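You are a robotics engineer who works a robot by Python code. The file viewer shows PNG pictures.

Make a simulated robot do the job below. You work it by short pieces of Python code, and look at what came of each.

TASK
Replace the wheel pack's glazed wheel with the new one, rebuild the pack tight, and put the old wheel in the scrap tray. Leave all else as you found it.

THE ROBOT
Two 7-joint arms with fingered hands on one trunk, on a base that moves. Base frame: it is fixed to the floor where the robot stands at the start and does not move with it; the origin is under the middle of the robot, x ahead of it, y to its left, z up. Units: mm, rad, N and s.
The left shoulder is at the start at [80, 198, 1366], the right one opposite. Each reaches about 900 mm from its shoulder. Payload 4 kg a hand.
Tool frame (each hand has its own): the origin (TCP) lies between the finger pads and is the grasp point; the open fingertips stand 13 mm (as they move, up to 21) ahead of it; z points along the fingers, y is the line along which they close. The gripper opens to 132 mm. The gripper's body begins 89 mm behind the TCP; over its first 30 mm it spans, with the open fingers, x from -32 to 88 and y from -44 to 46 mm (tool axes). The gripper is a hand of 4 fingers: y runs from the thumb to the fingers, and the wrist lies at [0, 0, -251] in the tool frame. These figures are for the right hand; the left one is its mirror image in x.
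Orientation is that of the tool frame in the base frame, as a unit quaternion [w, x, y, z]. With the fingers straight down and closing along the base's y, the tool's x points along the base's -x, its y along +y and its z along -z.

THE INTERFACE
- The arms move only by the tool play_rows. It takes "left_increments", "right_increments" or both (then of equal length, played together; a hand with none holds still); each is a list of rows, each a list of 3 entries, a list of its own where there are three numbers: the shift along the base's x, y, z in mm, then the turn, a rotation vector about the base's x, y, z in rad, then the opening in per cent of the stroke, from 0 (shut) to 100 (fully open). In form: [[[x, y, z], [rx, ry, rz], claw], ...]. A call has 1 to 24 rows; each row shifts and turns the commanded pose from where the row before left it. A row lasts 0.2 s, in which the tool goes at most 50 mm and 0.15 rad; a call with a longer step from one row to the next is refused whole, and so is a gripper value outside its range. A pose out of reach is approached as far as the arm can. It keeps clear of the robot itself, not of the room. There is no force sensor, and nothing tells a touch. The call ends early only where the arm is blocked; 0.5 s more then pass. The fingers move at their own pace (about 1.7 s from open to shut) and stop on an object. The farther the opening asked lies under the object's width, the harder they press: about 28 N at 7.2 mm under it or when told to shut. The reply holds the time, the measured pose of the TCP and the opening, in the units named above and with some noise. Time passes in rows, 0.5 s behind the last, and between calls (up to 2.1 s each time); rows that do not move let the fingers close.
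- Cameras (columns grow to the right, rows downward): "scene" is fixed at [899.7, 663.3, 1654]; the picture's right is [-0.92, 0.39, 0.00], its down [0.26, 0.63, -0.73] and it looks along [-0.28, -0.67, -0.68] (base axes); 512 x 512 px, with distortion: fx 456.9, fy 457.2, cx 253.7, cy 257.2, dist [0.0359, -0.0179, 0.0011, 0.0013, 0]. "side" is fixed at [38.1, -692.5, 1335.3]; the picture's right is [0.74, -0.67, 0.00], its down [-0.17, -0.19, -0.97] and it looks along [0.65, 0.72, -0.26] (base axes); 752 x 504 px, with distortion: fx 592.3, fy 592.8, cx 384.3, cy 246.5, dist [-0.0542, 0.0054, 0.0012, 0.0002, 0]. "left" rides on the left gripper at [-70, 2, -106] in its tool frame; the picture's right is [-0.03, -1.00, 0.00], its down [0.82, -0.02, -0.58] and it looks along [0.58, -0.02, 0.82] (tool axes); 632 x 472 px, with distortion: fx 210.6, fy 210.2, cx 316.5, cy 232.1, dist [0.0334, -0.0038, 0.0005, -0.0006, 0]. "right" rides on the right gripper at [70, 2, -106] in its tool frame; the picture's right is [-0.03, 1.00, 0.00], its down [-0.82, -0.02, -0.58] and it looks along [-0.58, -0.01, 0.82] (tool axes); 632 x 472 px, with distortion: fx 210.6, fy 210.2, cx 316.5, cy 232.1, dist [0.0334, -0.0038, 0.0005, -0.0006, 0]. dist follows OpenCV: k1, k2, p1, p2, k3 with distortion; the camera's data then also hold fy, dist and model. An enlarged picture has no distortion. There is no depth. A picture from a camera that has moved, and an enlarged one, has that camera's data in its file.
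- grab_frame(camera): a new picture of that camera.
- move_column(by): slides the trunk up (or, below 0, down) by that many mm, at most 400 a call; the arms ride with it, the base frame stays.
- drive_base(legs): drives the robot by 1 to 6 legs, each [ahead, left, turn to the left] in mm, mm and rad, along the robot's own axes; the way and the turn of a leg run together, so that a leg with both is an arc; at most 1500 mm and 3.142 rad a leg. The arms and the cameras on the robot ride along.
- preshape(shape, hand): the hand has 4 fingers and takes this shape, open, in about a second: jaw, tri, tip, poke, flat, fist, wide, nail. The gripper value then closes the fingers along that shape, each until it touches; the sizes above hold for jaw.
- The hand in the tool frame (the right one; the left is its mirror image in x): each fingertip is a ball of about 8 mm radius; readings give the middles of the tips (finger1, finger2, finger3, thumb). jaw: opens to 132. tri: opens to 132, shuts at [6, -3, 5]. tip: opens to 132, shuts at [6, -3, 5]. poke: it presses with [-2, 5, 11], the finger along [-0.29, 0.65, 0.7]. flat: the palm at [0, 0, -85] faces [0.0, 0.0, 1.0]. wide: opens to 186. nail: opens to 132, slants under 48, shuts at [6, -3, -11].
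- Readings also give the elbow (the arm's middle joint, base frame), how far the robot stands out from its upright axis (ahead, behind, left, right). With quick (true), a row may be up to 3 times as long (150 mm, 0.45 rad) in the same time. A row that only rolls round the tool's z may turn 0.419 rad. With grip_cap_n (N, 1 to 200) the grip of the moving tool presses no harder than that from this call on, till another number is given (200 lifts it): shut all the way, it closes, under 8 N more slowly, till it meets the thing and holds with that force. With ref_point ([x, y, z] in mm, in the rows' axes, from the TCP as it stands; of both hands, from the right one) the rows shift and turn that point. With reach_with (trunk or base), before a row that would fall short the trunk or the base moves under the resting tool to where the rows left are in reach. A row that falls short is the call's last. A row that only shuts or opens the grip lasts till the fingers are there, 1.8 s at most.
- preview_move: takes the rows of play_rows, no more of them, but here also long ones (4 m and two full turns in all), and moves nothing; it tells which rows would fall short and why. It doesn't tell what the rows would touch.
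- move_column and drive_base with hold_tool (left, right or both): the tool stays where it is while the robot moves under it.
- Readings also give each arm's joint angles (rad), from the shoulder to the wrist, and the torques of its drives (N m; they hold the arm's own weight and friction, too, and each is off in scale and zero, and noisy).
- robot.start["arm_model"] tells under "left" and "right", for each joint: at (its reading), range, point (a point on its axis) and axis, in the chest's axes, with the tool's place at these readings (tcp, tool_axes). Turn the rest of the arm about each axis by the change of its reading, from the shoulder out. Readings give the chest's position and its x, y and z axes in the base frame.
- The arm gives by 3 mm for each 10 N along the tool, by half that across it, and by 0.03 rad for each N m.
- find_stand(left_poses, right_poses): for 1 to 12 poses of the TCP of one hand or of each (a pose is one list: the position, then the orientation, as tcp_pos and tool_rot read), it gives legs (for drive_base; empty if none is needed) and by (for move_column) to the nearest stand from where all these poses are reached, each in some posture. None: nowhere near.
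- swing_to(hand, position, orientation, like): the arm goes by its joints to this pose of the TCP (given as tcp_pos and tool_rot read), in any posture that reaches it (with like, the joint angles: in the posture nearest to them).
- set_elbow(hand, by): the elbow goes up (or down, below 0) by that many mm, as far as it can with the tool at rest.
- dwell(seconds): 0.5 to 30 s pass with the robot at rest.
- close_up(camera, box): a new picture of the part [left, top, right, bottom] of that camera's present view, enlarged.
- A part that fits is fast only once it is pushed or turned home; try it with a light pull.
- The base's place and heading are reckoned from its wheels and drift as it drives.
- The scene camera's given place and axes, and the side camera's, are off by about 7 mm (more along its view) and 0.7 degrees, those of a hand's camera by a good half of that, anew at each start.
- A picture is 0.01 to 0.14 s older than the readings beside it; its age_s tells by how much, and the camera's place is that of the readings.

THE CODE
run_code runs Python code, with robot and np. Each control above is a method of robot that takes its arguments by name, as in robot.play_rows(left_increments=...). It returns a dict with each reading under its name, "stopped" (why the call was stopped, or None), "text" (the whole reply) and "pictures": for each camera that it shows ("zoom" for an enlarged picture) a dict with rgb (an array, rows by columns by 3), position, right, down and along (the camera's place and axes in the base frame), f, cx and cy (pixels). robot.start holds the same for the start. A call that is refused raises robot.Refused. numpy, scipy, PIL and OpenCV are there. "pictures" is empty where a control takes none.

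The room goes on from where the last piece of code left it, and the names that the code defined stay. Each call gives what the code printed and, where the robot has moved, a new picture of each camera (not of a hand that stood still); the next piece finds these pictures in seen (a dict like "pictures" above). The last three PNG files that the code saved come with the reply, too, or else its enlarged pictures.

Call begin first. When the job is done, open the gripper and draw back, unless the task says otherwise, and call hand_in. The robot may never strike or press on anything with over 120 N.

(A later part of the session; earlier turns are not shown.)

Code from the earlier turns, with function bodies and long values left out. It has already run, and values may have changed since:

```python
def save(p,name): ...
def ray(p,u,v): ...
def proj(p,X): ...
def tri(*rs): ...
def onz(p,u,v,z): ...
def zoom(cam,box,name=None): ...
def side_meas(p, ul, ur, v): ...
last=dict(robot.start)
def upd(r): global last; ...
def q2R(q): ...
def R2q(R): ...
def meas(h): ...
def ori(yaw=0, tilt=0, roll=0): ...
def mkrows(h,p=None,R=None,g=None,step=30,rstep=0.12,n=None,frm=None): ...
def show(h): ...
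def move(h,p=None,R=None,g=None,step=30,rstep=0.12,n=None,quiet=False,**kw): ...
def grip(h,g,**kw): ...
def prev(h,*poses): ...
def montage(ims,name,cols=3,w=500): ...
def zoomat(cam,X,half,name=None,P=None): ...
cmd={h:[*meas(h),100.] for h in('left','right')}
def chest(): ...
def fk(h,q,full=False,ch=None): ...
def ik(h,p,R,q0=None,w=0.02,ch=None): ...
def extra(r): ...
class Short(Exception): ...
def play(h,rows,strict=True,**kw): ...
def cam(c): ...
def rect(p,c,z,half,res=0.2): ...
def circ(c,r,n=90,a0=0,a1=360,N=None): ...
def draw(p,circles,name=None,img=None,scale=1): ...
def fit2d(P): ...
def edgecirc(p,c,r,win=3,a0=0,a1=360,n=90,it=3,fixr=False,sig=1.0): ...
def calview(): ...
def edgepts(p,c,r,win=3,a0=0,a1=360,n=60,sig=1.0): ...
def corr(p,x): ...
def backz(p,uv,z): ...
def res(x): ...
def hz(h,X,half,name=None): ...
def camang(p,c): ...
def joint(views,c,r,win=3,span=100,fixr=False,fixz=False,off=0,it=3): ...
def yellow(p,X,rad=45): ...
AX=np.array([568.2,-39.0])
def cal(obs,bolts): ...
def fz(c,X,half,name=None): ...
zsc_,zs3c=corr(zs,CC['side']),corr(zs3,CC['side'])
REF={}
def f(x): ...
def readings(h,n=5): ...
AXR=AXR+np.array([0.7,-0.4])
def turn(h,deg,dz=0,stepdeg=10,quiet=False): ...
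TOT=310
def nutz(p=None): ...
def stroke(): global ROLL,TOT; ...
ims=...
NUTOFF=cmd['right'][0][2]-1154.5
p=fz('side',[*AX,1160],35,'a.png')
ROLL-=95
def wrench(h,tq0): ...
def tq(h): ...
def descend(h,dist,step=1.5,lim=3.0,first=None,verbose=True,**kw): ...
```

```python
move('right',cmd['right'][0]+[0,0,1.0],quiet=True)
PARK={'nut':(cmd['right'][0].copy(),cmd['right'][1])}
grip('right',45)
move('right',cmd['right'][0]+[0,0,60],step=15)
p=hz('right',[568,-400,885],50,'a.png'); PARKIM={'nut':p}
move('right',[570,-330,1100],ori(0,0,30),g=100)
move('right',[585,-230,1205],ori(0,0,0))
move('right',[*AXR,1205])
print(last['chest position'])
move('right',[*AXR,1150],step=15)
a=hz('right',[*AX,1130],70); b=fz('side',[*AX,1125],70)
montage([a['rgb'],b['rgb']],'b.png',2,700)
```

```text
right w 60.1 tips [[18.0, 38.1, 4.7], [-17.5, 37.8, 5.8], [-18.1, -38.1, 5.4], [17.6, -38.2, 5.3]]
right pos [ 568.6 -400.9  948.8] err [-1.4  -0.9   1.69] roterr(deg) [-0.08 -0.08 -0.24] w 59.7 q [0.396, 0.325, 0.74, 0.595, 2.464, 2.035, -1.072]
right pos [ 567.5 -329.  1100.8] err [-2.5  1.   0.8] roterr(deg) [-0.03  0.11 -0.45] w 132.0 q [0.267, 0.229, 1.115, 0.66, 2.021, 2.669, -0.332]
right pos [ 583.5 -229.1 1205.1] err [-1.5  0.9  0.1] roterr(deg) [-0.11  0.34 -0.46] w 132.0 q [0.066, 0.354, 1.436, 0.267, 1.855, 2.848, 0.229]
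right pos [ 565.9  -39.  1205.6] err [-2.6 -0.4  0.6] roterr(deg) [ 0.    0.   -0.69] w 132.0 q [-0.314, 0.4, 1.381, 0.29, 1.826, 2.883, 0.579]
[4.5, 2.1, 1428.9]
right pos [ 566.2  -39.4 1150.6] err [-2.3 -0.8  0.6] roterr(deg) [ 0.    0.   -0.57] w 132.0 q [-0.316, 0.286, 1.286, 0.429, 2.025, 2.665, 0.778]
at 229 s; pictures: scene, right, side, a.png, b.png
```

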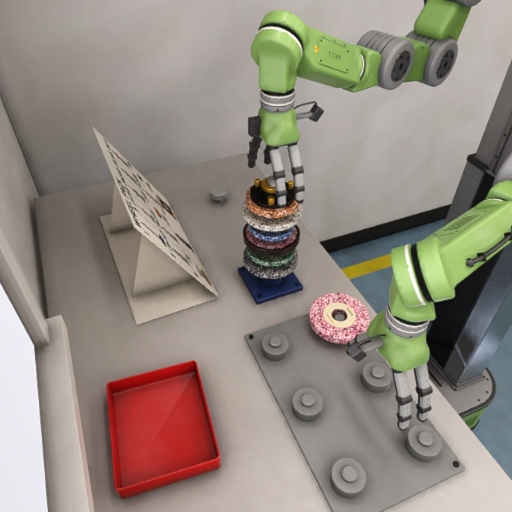

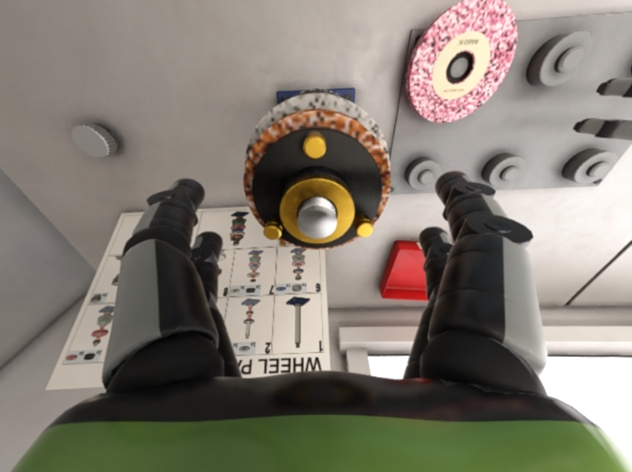

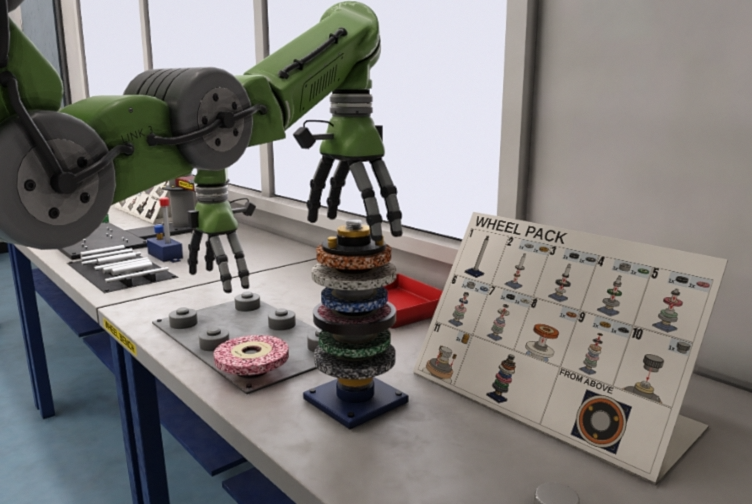

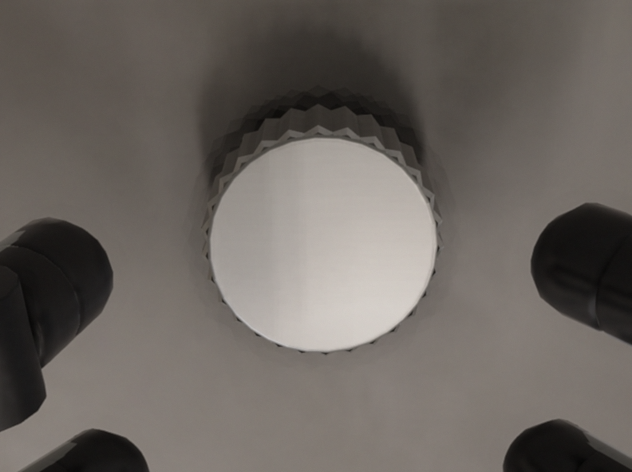

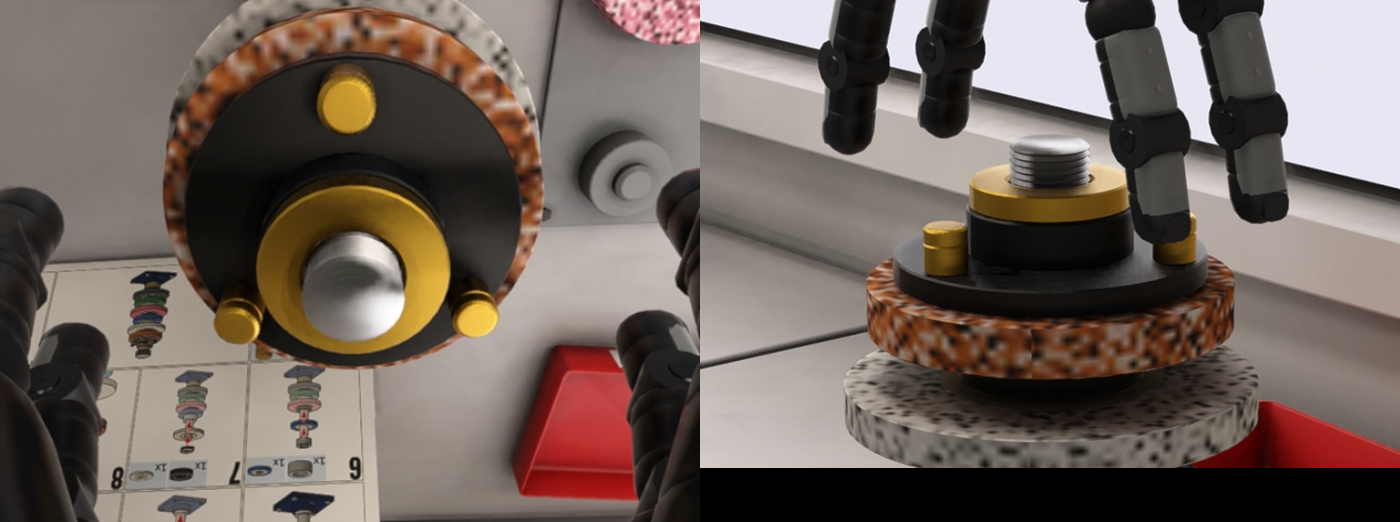

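```python
move('right',[*AXR,1111.5],step=10); t0=tq('right')
grip('right',88)
a=fz('side',[*AX,1115],70)
grip('right',60,grip_cap_n=8); print(wrench('right',t0))
grip('right',60,grip_cap_n=200); print(wrench('right',t0))
b=fz('side',[*AX,1115],70)
move('right',cmd['right'][0]+[0,0,4],step=2); print(wrench('right',t0),last['right_fingertips'])
c=fz('side',[*AX,1115],70); d=hz('right',[*AX,1120],75)
montage([a['rgb'],b['rgb'],c['rgb'],d['rgb']],'b.png',2,700)
```

```text
right pos [ 565.9  -39.  1112.3] err [-2.6 -0.4  0.8] roterr(deg) [-0.    0.11 -0.69] w 132.0 q [-0.316, 0.241, 1.213, 0.503, 2.119, 2.55, 0.873]
right w 115.7 tips [[18.1, 65.5, 5.2], [-18.4, 66.1, 6.0], [-18.1, -66.8, 5.2], [18.7, -65.9, 5.0]]
right w 99.1 tips [[17.6, 55.9, 4.5], [-18.2, 57.6, 5.1], [-18.3, -58.7, 4.9], [18.7, -58.5, 6.5]]
[ 0.74  1.68 -0.41]
right w 97.0 tips [[17.6, 55.9, 4.5], [-18.6, 56.4, 5.5], [-18.8, -56.6, 5.1], [19.2, -57.4, 5.6]]
[ 1.99  1.63 -0.91]
right pos [ 567.5  -40.1 1113.5] err [-1.  -1.5 -2. ] roterr(deg) [-0.    0.11 -0.57] w 96.3 q [-0.314, 0.243, 1.216, 0.497, 2.115, 2.555, 0.866]
[ 3.02  2.36 -7.43] [[18.3, 54.7, 5.1], [-18.6, 56.4, 5.5], [-18.8, -56.6, 5.1], [19.2, -57.4, 5.6]]
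at 235 s; pictures: scene, right, side, b.png
```

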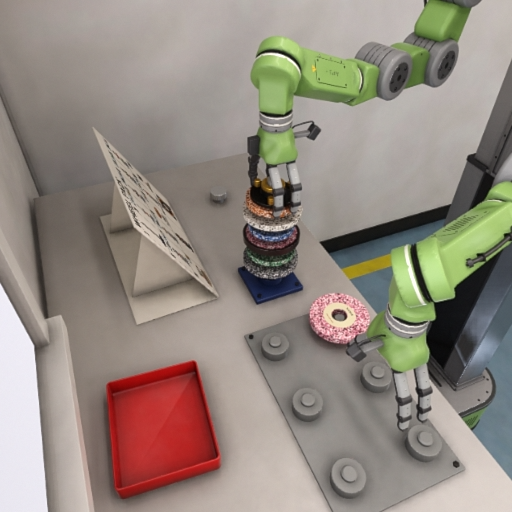

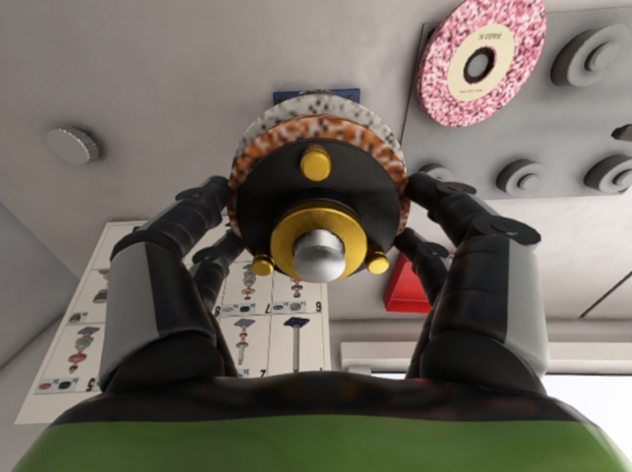

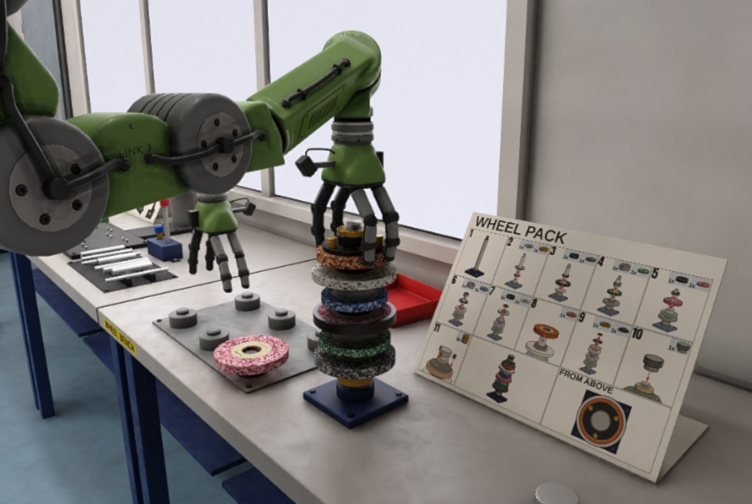

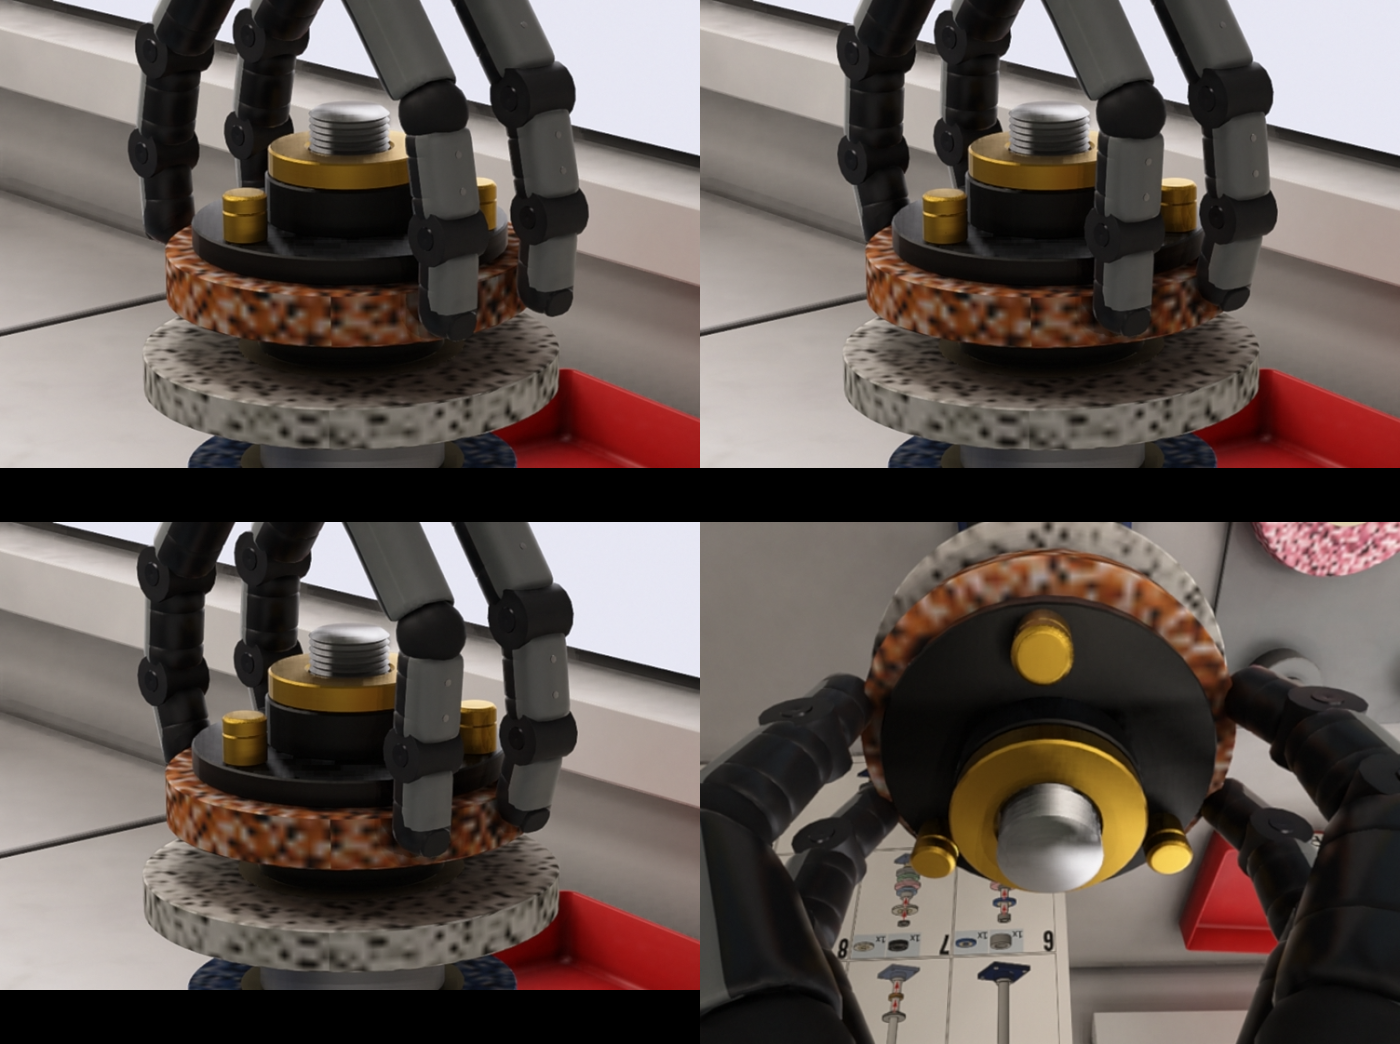

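```python
ims=[]
for dz in (4,6,8,10,10,10,10,10,8):
    move('right',cmd['right'][0]+[0,0,dz],step=3,quiet=True); F=wrench('right',t0)
    print(cmd['right'][0],meas('right')[0],F.round(1),last['right_grip_width'])
    ims.append(fz('side',[*AX,1140],60)['rgb'])
    if F[2]<-20: break
montage(ims[::2],'a.png',3,600)
REF['orange_up']=fz('side',[*AX,1150],35,'b.png'); REF['orange_up_h']=hz('right',[*AX,1190],75); REF['orange_up_sc']=fz('scene',[*AX,1170],80)
```

```text
[ 568.5  -38.6 1119.5] [ 568.3  -39.  1116.9] [  0.4   0.  -10.2] 96.0
[ 568.5  -38.6 1125.5] [ 567.1  -38.9 1123.8] [ -0.2   0.4 -10.4] 96.0
[ 568.5  -38.6 1133.5] [ 566.6  -39.7 1133.9] [  1.2   0.7 -10.7] 96.0
[ 568.5  -38.6 1143.5] [ 567.   -39.4 1145.2] [ 0.4 -0.  -9.9] 95.9
[ 568.5  -38.6 1153.5] [ 566.   -38.7 1153.5] [ 1.   0.3 -9.7] 95.9
[ 568.5  -38.6 1163.5] [ 566.7  -39.9 1162.9] [ 1.   0.1 -9.9] 95.9
[ 568.5  -38.6 1173.5] [ 566.6  -39.1 1174.2] [ 0.2 -0.1 -9.7] 95.9
[ 568.5  -38.6 1183.5] [ 566.5  -39.1 1183.6] [ 1.6  0.4 -9.5] 95.9
[ 568.5  -38.6 1191.5] [ 567.5  -38.8 1191.9] [-0.5 -0.7 -9.5] 96.3
at 246 s; pictures: scene, right, side, a.png, b.png
```

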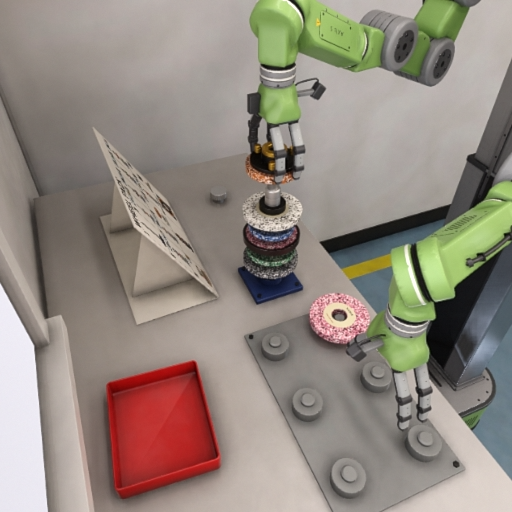

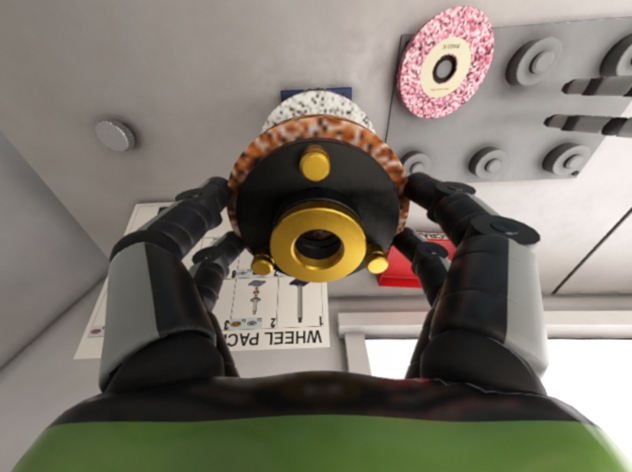

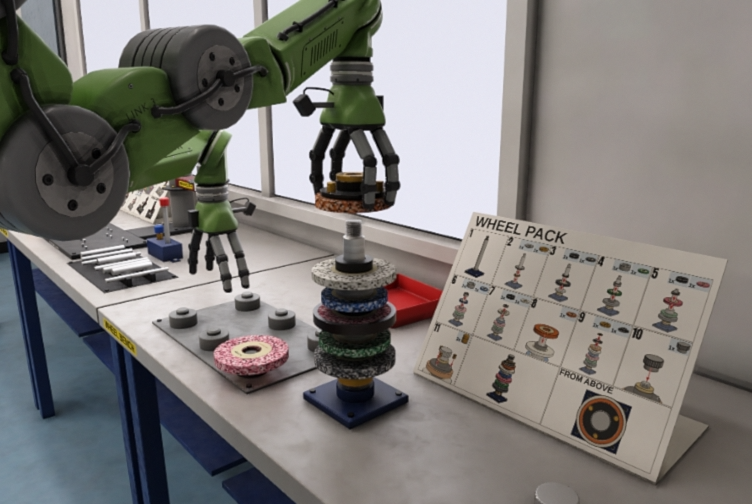

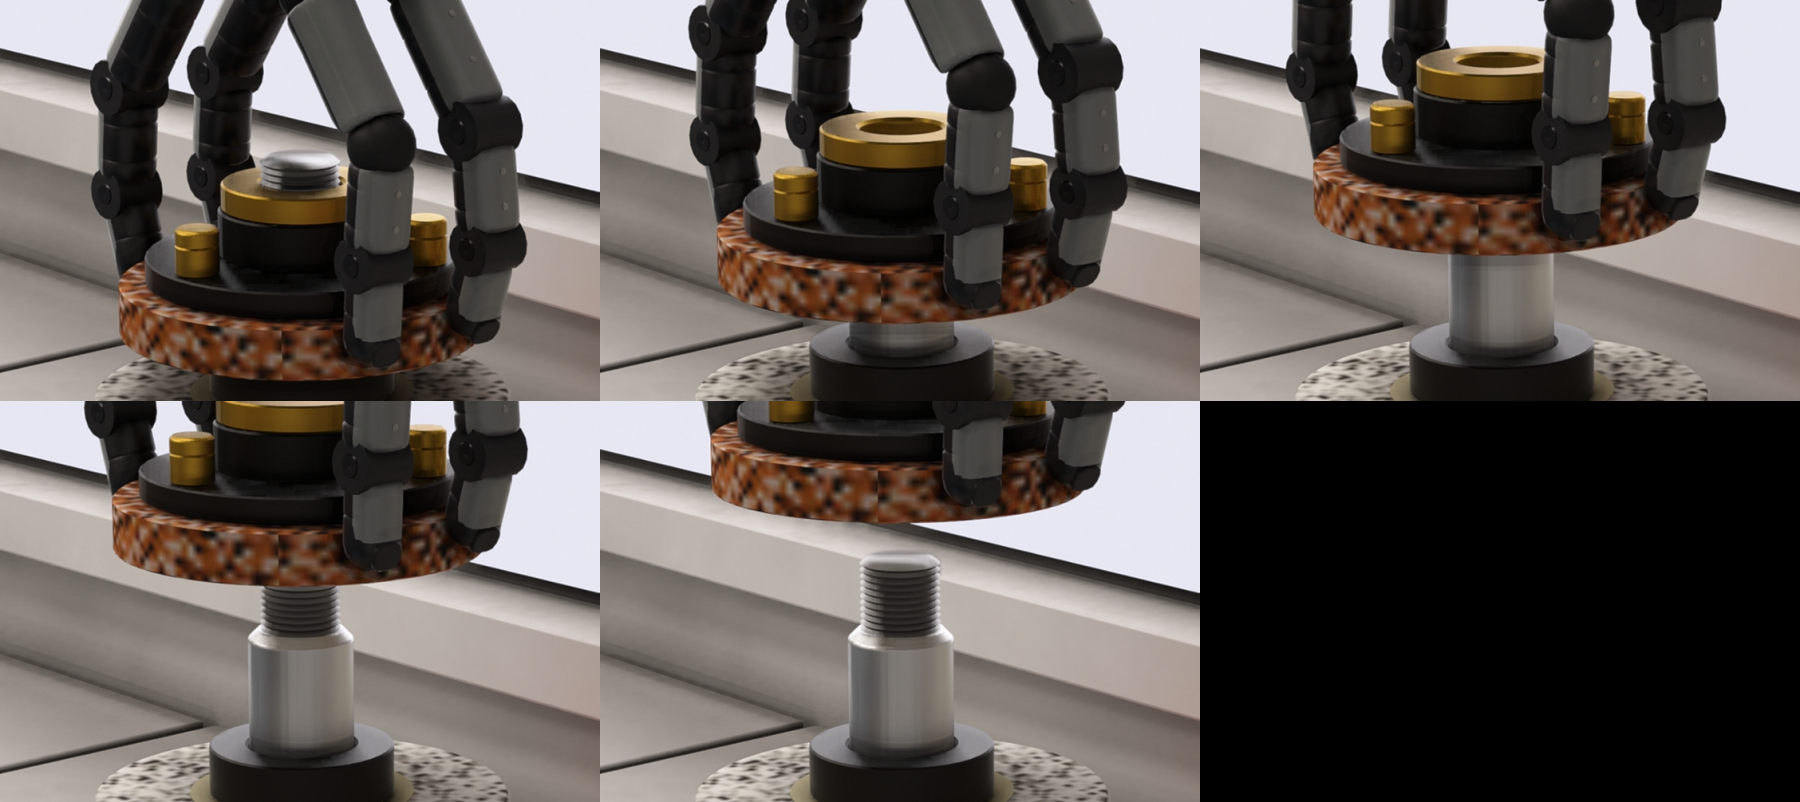

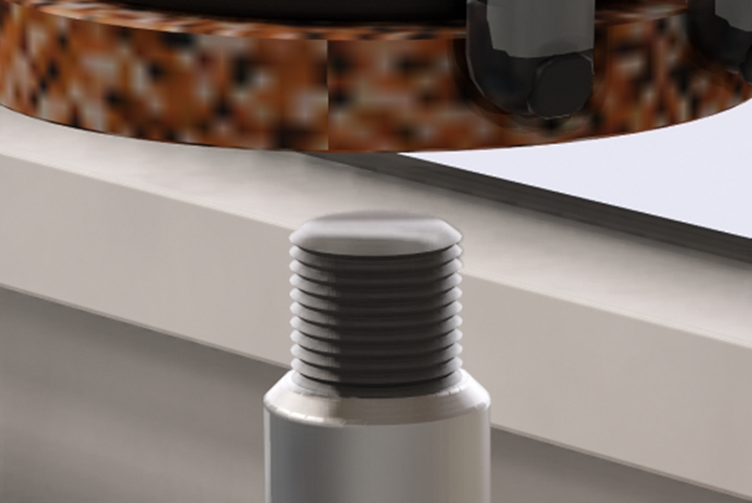

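```python
move('right',[585,-230,1190],step=15)
move('right',[585,-230,1050],step=20)
move('right',[585,-230,893],step=15)
print(descend('right',24,1.5,4.0,first=5))
fz('side',[585,-230,890],60,'a.png');
```

```text
right pos [ 583.9 -231.4 1190.8] err [-1.1 -1.4  0.8] roterr(deg) [ 0.11  0.   -0.69] w 96.1 q [0.068, 0.346, 1.491, 0.187, 1.979, 2.717, 0.349]
right pos [ 583.2 -230.6 1049.5] err [-1.8 -0.6 -0.5] roterr(deg) [ 0.11  0.11 -0.69] w 96.1 q [0.066, 0.157, 1.162, 0.55, 2.25, 2.377, 0.621]
right pos [ 583.7 -230.1  893.9] err [-1.3 -0.1  0.9] roterr(deg) [ 0.11  0.11 -0.69] w 96.1 q [0.066, 0.232, 0.695, 0.637, 2.534, 1.899, 0.906]
z 886.5 err [-1.2 -0.3  0.8] F [-0.2  0.1  0.5]
z 885.0 err [0.1 0.2 1.2] F [-0.2  0.1  0.5]
z 883.5 err [-1.3  1.2  0.7] F [-0.4  0.   0.8]
z 882.0 err [-1.6 -0.4 -0.4] F [-1.1 -0.3  1. ]
z 880.5 err [-1.3 -1.5  1.6] F [-0.6 -0.1  0.7]
z 879.0 err [-1.5 -1.1  0.1] F [-0.9  0.   1.7]
z 877.5 err [-1.  -1.   1.3] F [-0.5 -0.6  2.5]
z 876.0 err [-1.  -0.8  2.7] F [ 0.6 -2.   7.3]
True
at 262 s; pictures: scene, right, side, a.png
```

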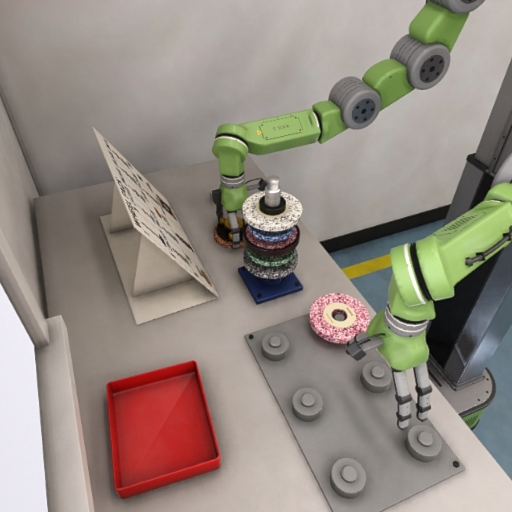

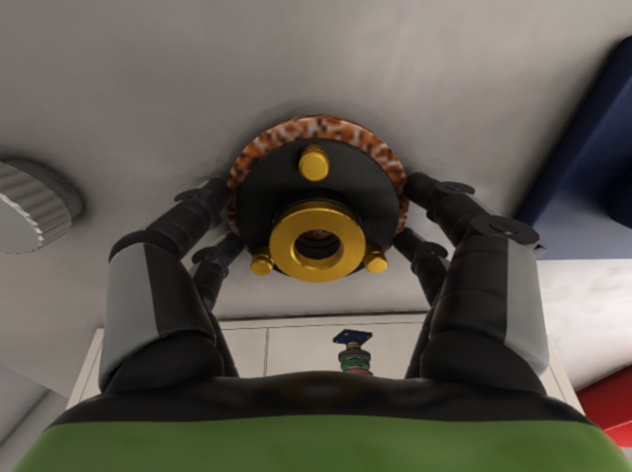

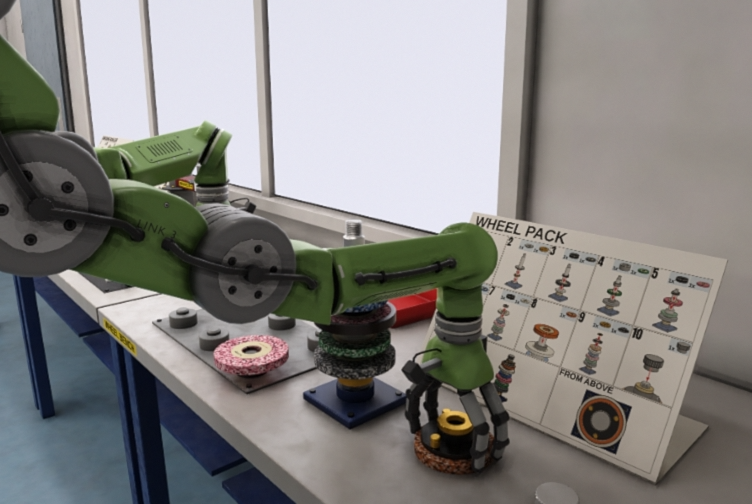

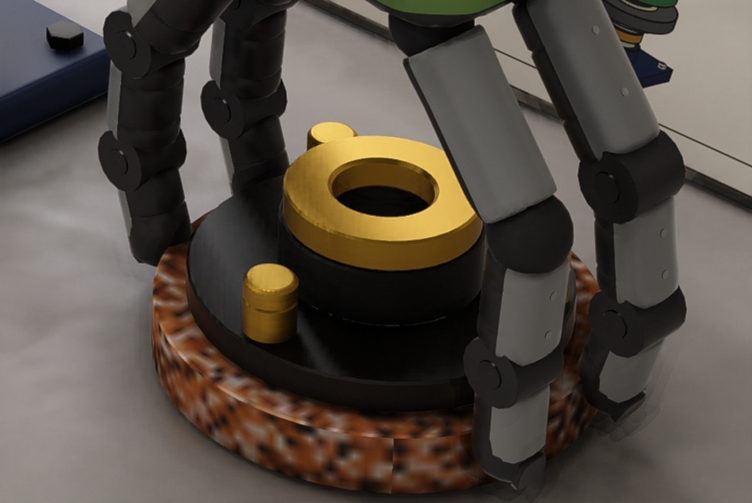

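```python
PARK['orange']=(cmd['right'][0].copy(),cmd['right'][1])
grip('right',92)
move('right',cmd['right'][0]+[0,0,70],step=12)
PARKIM['orange']=hz('right',[584,-230,885],75)
move('right',[585,-230,1100],g=52); move('right',[585,-230,1200]); move('right',[*AXR,1200])
a=hz('right',[*AX,1110],70)
move('right',[*AXR,1094.5],step=15); t0=tq('right')
grip('right',15,grip_cap_n=8); print(wrench('right',t0))
grip('right',15,grip_cap_n=20); print(wrench('right',t0))
b=fz('side',[*AX,1110],60)
def lift(h,steps,t0,zc=1120,lim=-14):
    for dz in steps:
        move(h,cmd[h][0]+[0,0,dz],step=3 if dz<11 else 5,quiet=True); F=wrench(h,t0)
        print(cmd[h][0],meas(h)[0],F.round(1),last[h+'_grip_width'])
        if F[2]<lim: print('too much'); return False
    return True
lift('right',(4,6,15,20,20,15),t0)
c=fz('side',[*AX,1150],60)
montage([PARKIM['orange']['rgb'],a['rgb'],b['rgb'],c['rgb']],'a.png',2,700)
```

```text
right w 122.2 tips [[17.4, 68.1, 5.6], [-17.0, 69.5, 5.7], [-18.1, -69.0, 4.7], [18.3, -69.0, 5.0]]
right pos [ 583.9 -229.8  947. ] err [-1.1  0.2  1. ] roterr(deg) [ 0.11  0.   -0.69] w 121.8 q [0.066, 0.192, 0.831, 0.667, 2.438, 2.08, 0.81]
right pos [ 583.4 -230.9 1101.5] err [-1.6 -0.9  1.5] roterr(deg) [ 0.11 -0.11 -0.69] w 68.5 q [0.068, 0.195, 1.23, 0.527, 2.128, 2.539, 0.497]
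right pos [ 583.3 -229.7 1201.6] err [-1.7  0.3  1.6] roterr(deg) [ 0.11 -0.11 -0.69] w 67.9 q [0.066, 0.36, 1.471, 0.208, 1.932, 2.772, 0.302]
right pos [ 566.8  -37.6 1199.9] err [-1.7  1.  -0.1] roterr(deg) [-0.11 -0.   -0.69] w 67.9 q [-0.316, 0.393, 1.374, 0.291, 1.862, 2.841, 0.62]
right pos [ 566.6  -37.9 1094. ] err [-1.9  0.7 -0.5] roterr(deg) [ 0.    0.   -0.69] w 67.9 q [-0.316, 0.23, 1.152, 0.552, 2.155, 2.503, 0.911]
right w 39.9 tips [[18.3, 27.1, 5.0], [-18.0, 27.6, 4.6], [-18.3, -28.4, 5.0], [19.6, -27.2, 4.9]]
[-1.26 -0.5   1.64]
right w 39.3 tips [[18.1, 26.5, 3.6], [-17.9, 26.9, 5.0], [-17.7, -28.1, 4.6], [19.7, -26.1, 4.8]]
[-0.08  0.32  1.83]
[ 568.5  -38.6 1098.5] [ 567.1  -39.6 1097.1] [ 0.4  0.2 -2.1] 39.3
[ 568.5  -38.6 1104.5] [ 566.9  -39.9 1104.7] [-0.5 -1.  -1.6] 39.3
[ 568.5  -38.6 1119.5] [ 567.9  -39.4 1119.2] [ 0.2  0.5 -2.2] 39.3
[ 568.5  -38.6 1139.5] [ 566.5  -39.3 1140.6] [-0.6 -0.3 -1.2] 39.2
[ 568.5  -38.6 1159.5] [ 566.8  -38.9 1160.5] [-1.  -0.5 -1.5] 39.2
[ 568.5  -38.6 1174.5] [ 567.2  -39.2 1175.5] [-1.8 -0.6 -1.4] 39.2
at 281 s; pictures: scene, right, side, a.png
```

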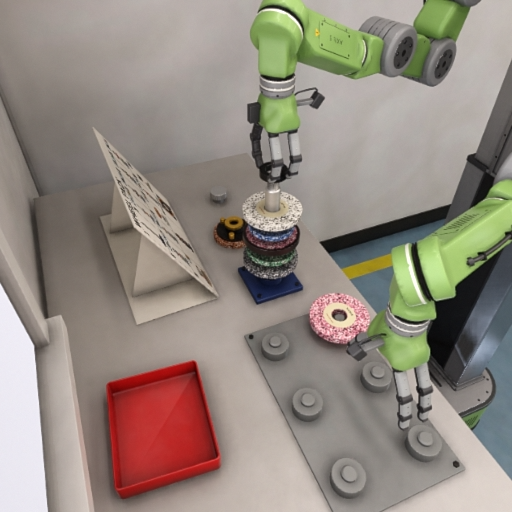

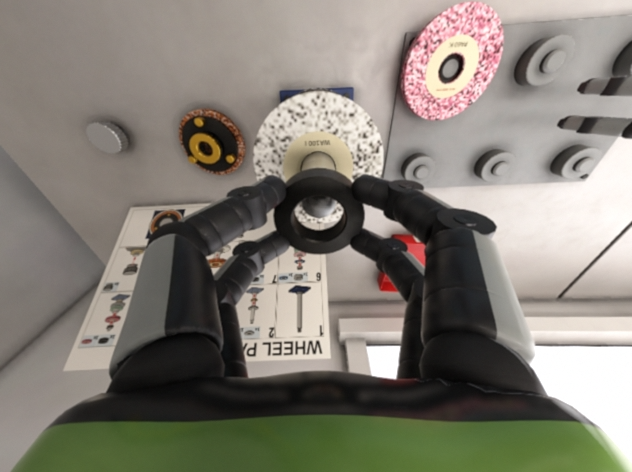

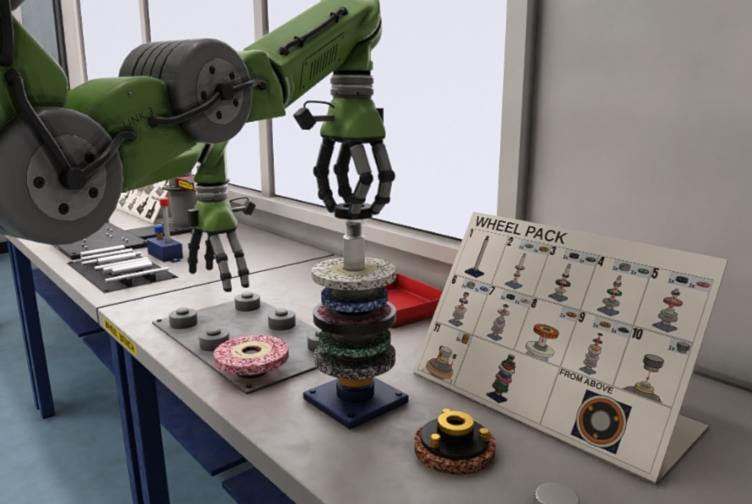

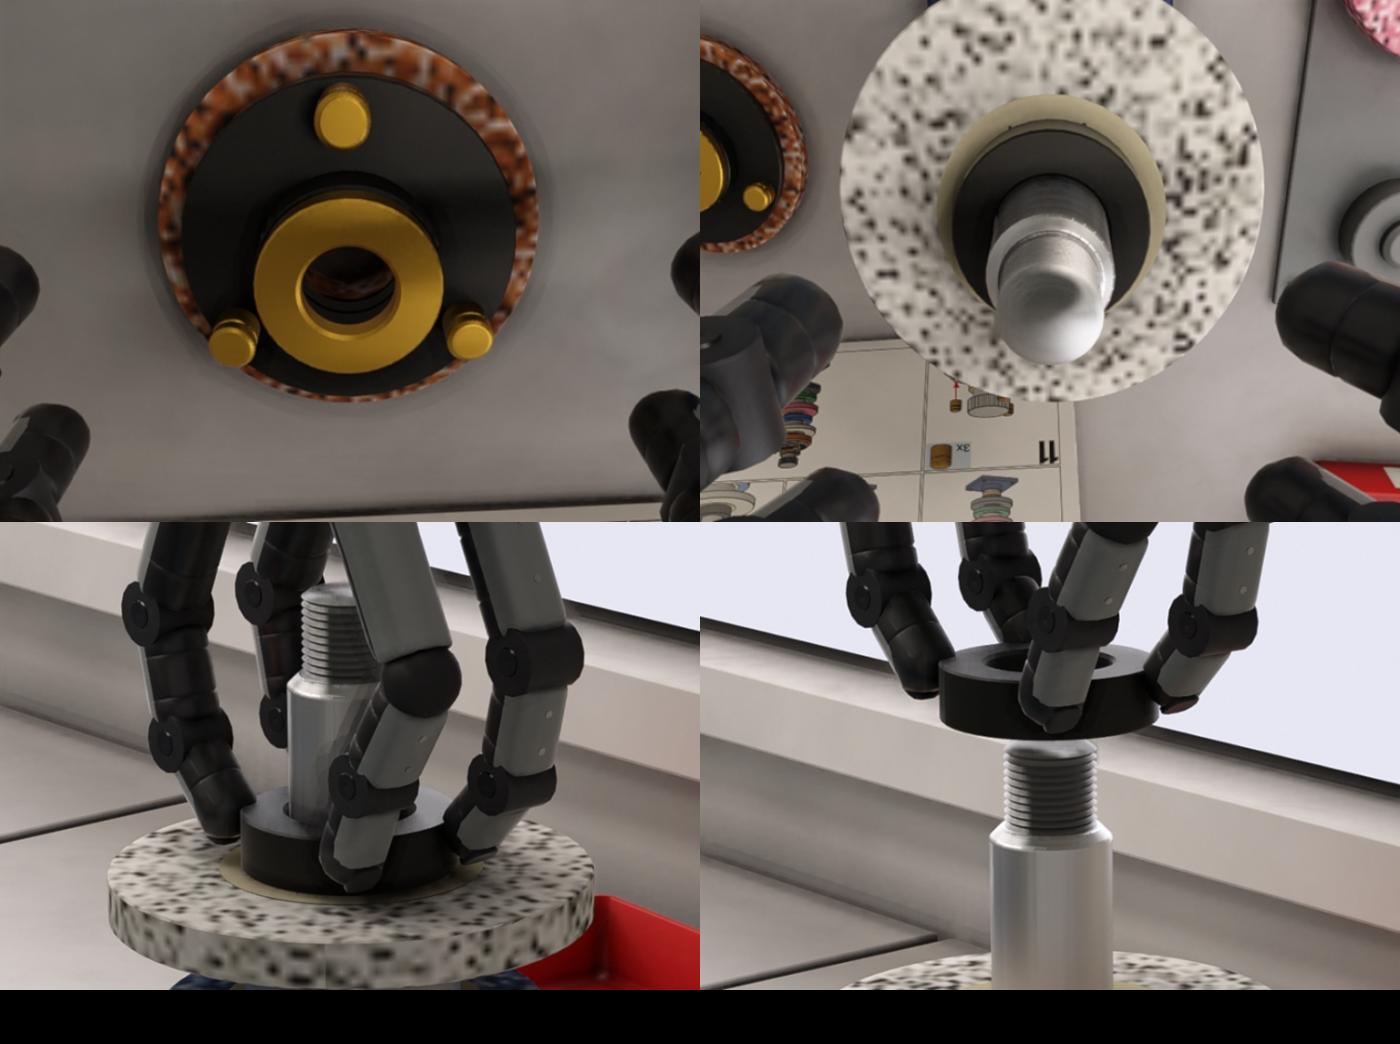

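```python
move('right',cmd['right'][0]+[0,0,12],step=6)
p=fz('side',[*AX,1165],35,'a.png')
p2=fz('side',[*AX,1075],50,'b.png')
move('right',[585,-220,1185],step=20)
move('right',[560,-290,1100],step=25); move('right',[470,-325,1000],step=25); move('right',[470,-325,892],step=20)
print(descend('right',22,1.5,3.0,first=6))
```

```text
right pos [ 567.1  -39.9 1184.6] err [-1.4 -1.3 -1.9] roterr(deg) [ 0.    0.   -0.69] w 39.2 q [-0.316, 0.358, 1.415, 0.239, 2.002, 2.691, 0.756]
right pos [ 582.7 -219.2 1186.1] err [-2.3  0.8  1.1] roterr(deg) [ 0.11  0.   -0.69] w 39.2 q [0.045, 0.332, 1.487, 0.195, 1.998, 2.697, 0.391]
right pos [ 558.4 -290.6 1102.3] err [-1.6 -0.6  2.3] roterr(deg) [ 0.11  0.   -0.69] w 39.2 q [0.195, 0.094, 1.407, 0.424, 2.169, 2.489, 0.41]
right pos [ 467.5 -326.2 1001.1] err [-2.5 -1.2  1.1] roterr(deg) [ 0.11 -0.11 -0.69] w 39.1 q [0.321, -0.375, 1.415, 0.778, 2.314, 2.286, 0.428]
right pos [ 467.2 -324.3  892.8] err [-2.8  0.7  0.8] roterr(deg) [ 0.11  0.11 -0.69] w 39.1 q [0.319, -0.281, 1.094, 0.78, 2.512, 1.943, 0.63]
z 884.5 err [-2.1  1.3  0.9] F [ 0.6 -0.2 -0.5]
z 883.0 err [-1.1  0.1  2.3] F [-0.1 -0.3 -0.4]
z 881.5 err [-1.1 -0.4  1.9] F [-0.7 -0.3  0.4]
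z 880.0 err [-1.9  1.3  1.5] F [ 0.2 -0.2 -0.5]
z 878.5 err [-2.1 -0.1  1.5] F [ 0.3 -0.2 -1. ]
z 877.0 err [-1.9 -0.3  1.5] F [ 0.7 -0.2 -0.6]
z 875.5 err [-2.4 -0.4  3. ] F [ 0.7 -0.2 -0.8]
z 874.0 err [-2.2 -0.3  4.3] F [-0.9 -0.9  4. ]
True
at 297 s; pictures: scene, right, side, a.png, b.png
```

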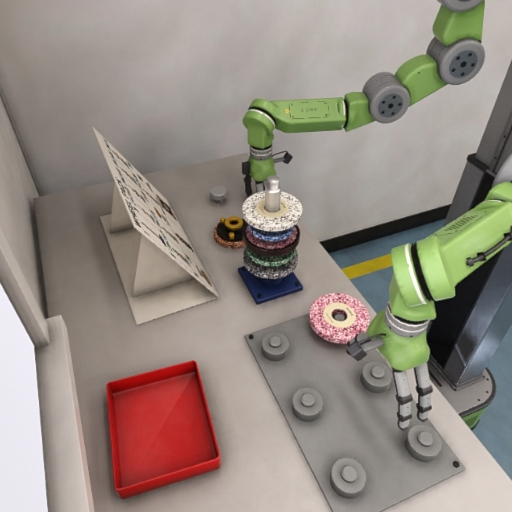

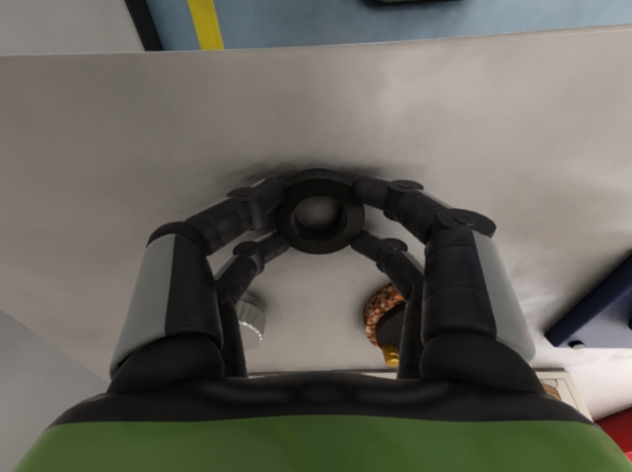

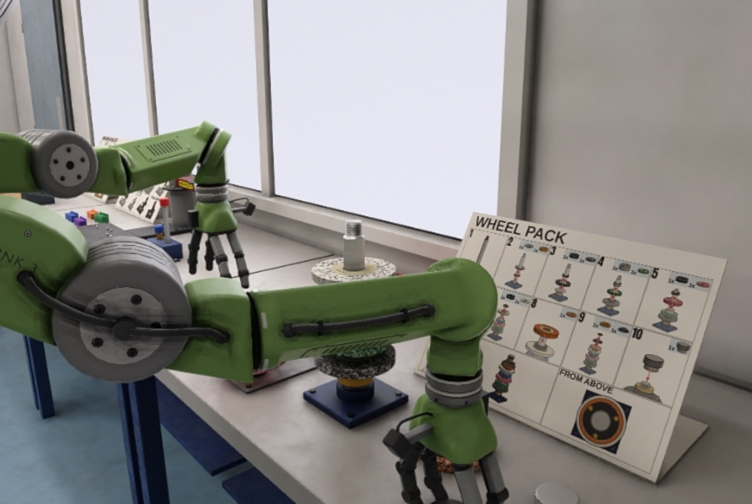

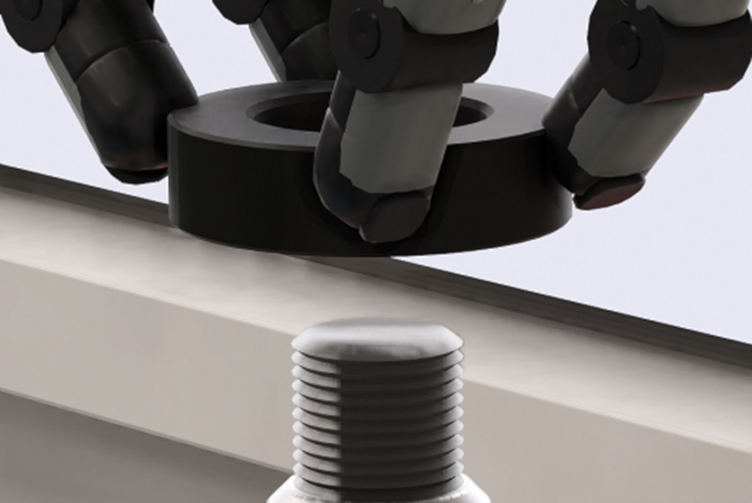

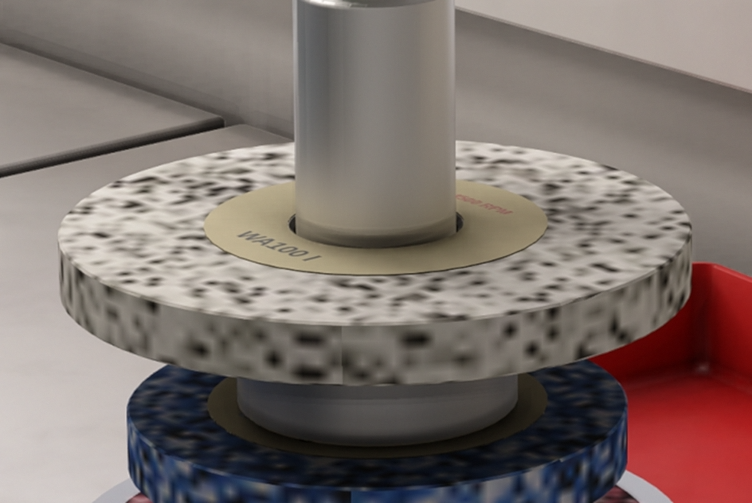

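```python
def frontz(p,v,r,u=None):
    n=(np.array(p['position'])[:2]-AX); n/=np.linalg.norm(n); xy=AX+n*r
    zz=np.arange(900,1220,0.1); uv=proj(p,np.c_[np.tile(xy,(len(zz),1)),zz]); return round(float(zz[np.argmin(abs(uv[:,1]-v))]),1)
print('white',frontz(p2,326,62.5),frontz(p2,384,62.5),'label',frontz(p2,275,34),'G2 bottom',frontz(p2,446,28),'blue top',frontz(p2,491,50))
print('blue',frontz(zs3c,201,50),frontz(zs3c,246,50),'pink',frontz(zs3c,331,62.5),frontz(zs3c,387,62.5),'white bot',frontz(zs3c,117,62.5),'G1 bot',frontz(zs3c,422,28))
print('orange',frontz(zsc_,378,55),frontz(zsc_,438,55),'thread top',frontz(p,358,12))
move('right',cmd['right'][0]+[0,0,1.0],quiet=True)
PARK['B2']=(cmd['right'][0].copy(),cmd['right'][1])
grip('right',52)
move('right',cmd['right'][0]+[0,0,70],step=12)
PARKIM['B2']=hz('right',[468,-325,878],50,'a.png')
print(edgecirc(PARKIM['B2'],[468,-325,878.5],27.5,3,-90,90))
move('right',[480,-310,1010],g=100); move('right',[570,-260,1110]); move('right',[585,-220,1195])
upd(robot.preshape(shape='wide',hand='right')); grip('right',80)
move('right',[*AXR,1195]); move('right',[*AXR,1110],step=15)
fz('side',[*AX,1130],90,'b.png');
```

```text
white 1080.2 1068.9 label 1081.0 G2 bottom 1044.2 blue top 1043.1
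blue 1043.2 1031.7 pink 1015.0 1000.6 white bot 1068.8 G1 bot 976.2
orange 1111.2 1096.6 thread top 1152.5
right w 68.6 tips [[18.1, 42.3, 4.3], [-17.7, 41.8, 3.8], [-17.8, -43.1, 5.1], [17.8, -42.3, 4.6]]
right pos [ 468.8 -324.9  946.5] err [-1.2  0.1  1.5] roterr(deg) [ 0.11 -0.11 -0.69] w 68.6 q [0.321, -0.335, 1.23, 0.806, 2.428, 2.1, 0.543]
(array([ 467.35, -323.4 ,  878.5 ]), np.float64(27.585894888065017), 0.034681956219841936)
right pos [ 478.5 -308.6 1011.7] err [-1.5  1.4  1.7] roterr(deg) [ 0.   -0.11 -0.69] w 131.8 q [0.278, -0.344, 1.395, 0.782, 2.295, 2.313, 0.454]
right pos [ 568.9 -260.5 1110.4] err [-1.1 -0.5  0.4] roterr(deg) [ 0.11  0.   -0.69] w 130.8 q [0.131, 0.133, 1.354, 0.459, 2.136, 2.531, 0.443]
right pos [ 585.  -219.4 1196.1] err [0.  0.6 1.1] roterr(deg) [ 0.    0.   -0.69] w 130.8 q [0.045, 0.344, 1.468, 0.215, 1.969, 2.728, 0.361]
right w 149.3 tips [[17.7, 82.0, 0.6], [-17.6, 82.0, 0.1], [-17.9, -81.8, -0.3], [18.3, -81.8, -0.3]]
right pos [ 566.9  -38.4 1197. ] err [-1.6  0.2  2. ] roterr(deg) [ 0.    0.   -0.69] w 149.4 q [-0.314, 0.374, 1.377, 0.297, 1.911, 2.793, 0.663]
right pos [ 567.   -39.6 1110.5] err [-1.5 -1.   0.5] roterr(deg) [ 0.    0.   -0.69] w 149.4 q [-0.314, 0.244, 1.211, 0.496, 2.128, 2.538, 0.881]
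at 312 s; pictures: scene, right, side, a.png, b.png
```

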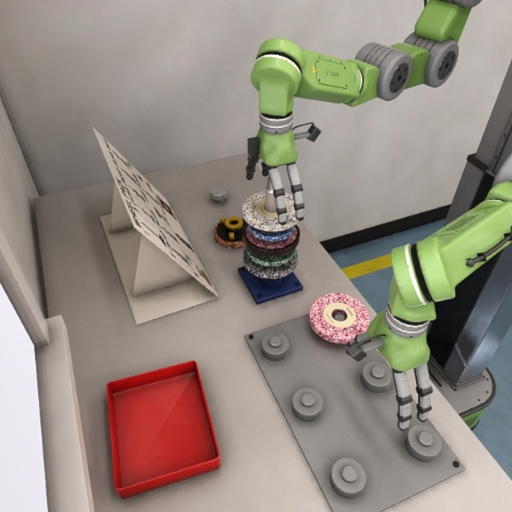

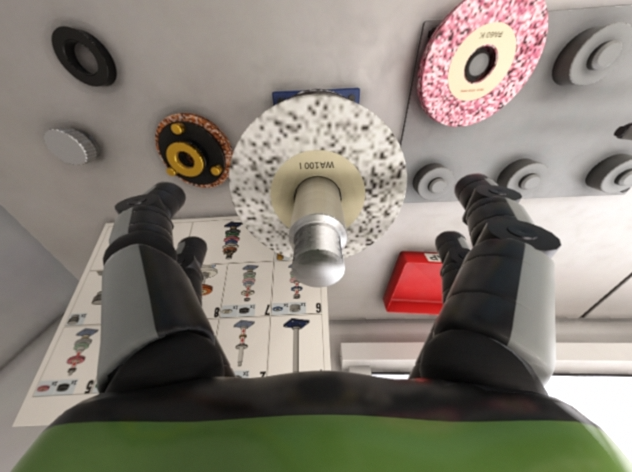

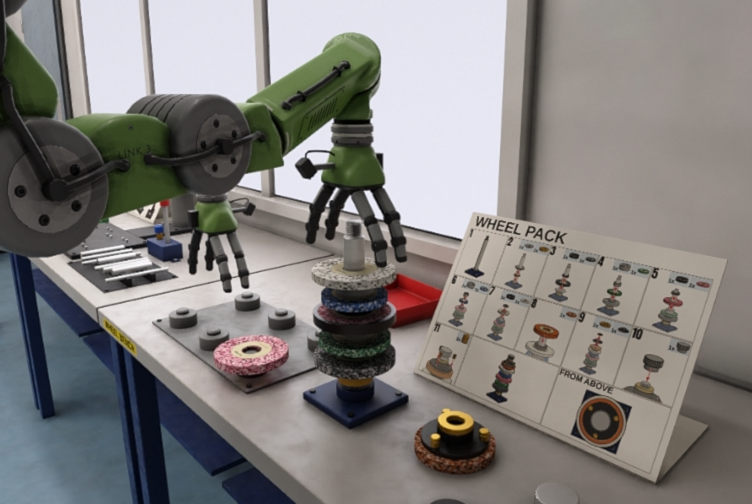

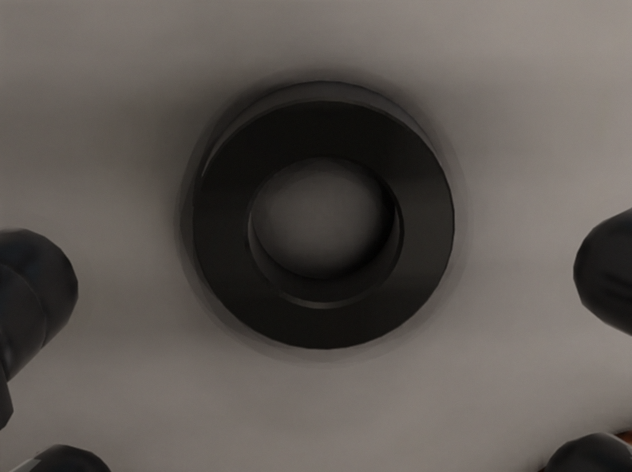

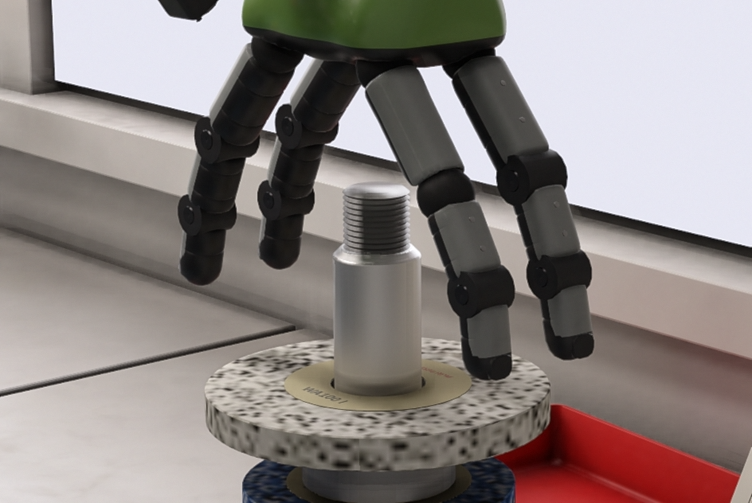

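```python
grip('right',72)
move('right',[*AXR,1085],step=8); t0=tq('right')
move('right',[*AXR,1079],step=3); print(wrench('right',t0)); t0=tq('right')
a=fz('side',[*AX,1120],75)
grip('right',50,grip_cap_n=8); print(wrench('right',t0))
grip('right',50,grip_cap_n=200); print(wrench('right',t0))
b=fz('side',[*AX,1120],75)
lift('right',(4,4,8,15,20,20,15,15),t0,lim=-13)
c=fz('side',[*AX,1150],75); d=hz('right',[*AX,1180],75)
montage([a['rgb'],b['rgb'],c['rgb'],d['rgb']],'a.png',2,700)
```

```text
right w 131.1 tips [[17.9, 73.9, 5.2], [-17.6, 74.0, 5.0], [-17.8, -74.0, 4.6], [17.4, -74.6, 5.0]]
right pos [ 566.9  -38.4 1084.9] err [-1.6  0.2 -0.1] roterr(deg) [ 0.    0.   -0.57] w 132.1 q [-0.314, 0.225, 1.138, 0.557, 2.175, 2.477, 0.929]
right pos [ 567.2  -37.6 1081.4] err [-1.3  1.   2.4] roterr(deg) [ 0.11  0.   -0.69] w 132.1 q [-0.316, 0.223, 1.122, 0.567, 2.187, 2.463, 0.941]
[0.31 0.3  0.46]
right w 115.1 tips [[17.4, 63.3, 6.1], [-18.0, 63.4, 6.2], [-17.5, -66.2, 4.4], [19.3, -65.9, 6.5]]
[0.57 1.29 0.09]
right w 113.1 tips [[17.6, 62.1, 5.8], [-18.0, 63.4, 6.2], [-18.4, -63.7, 5.6], [20.4, -64.5, 6.4]]
[1.39 0.79 0.8 ]
[ 568.5  -38.6 1083. ] [ 567.2  -38.9 1082.1] [ 2.9  2.1 -4.6] 111.7
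[ 568.5  -38.6 1087. ] [ 567.4  -39.4 1087.1] [ 1.4  1.3 -4.1] 110.8
[ 568.5  -38.6 1095. ] [ 566.9  -39.3 1095.3] [ 1.4  1.2 -4. ] 110.8
[ 568.5  -38.6 1110. ] [ 566.8  -39.2 1111.7] [-0.1 -0.3 -2.9] 110.8
[ 568.5  -38.6 1130. ] [ 566.4  -37.9 1131.8] [-0.7 -0.5 -2.9] 110.8
[ 568.5  -38.6 1150. ] [ 567.2  -38.5 1152.5] [-0.8 -0.5 -2.3] 110.8
[ 568.5  -38.6 1165. ] [ 567.4  -39.1 1165.9] [-2.  -1.  -2.6] 110.7
[ 568.5  -38.6 1180. ] [ 567.5  -39.4 1182.4] [-1.6 -0.9 -2.1] 110.7
at 326 s; pictures: scene, right, side, a.png
```

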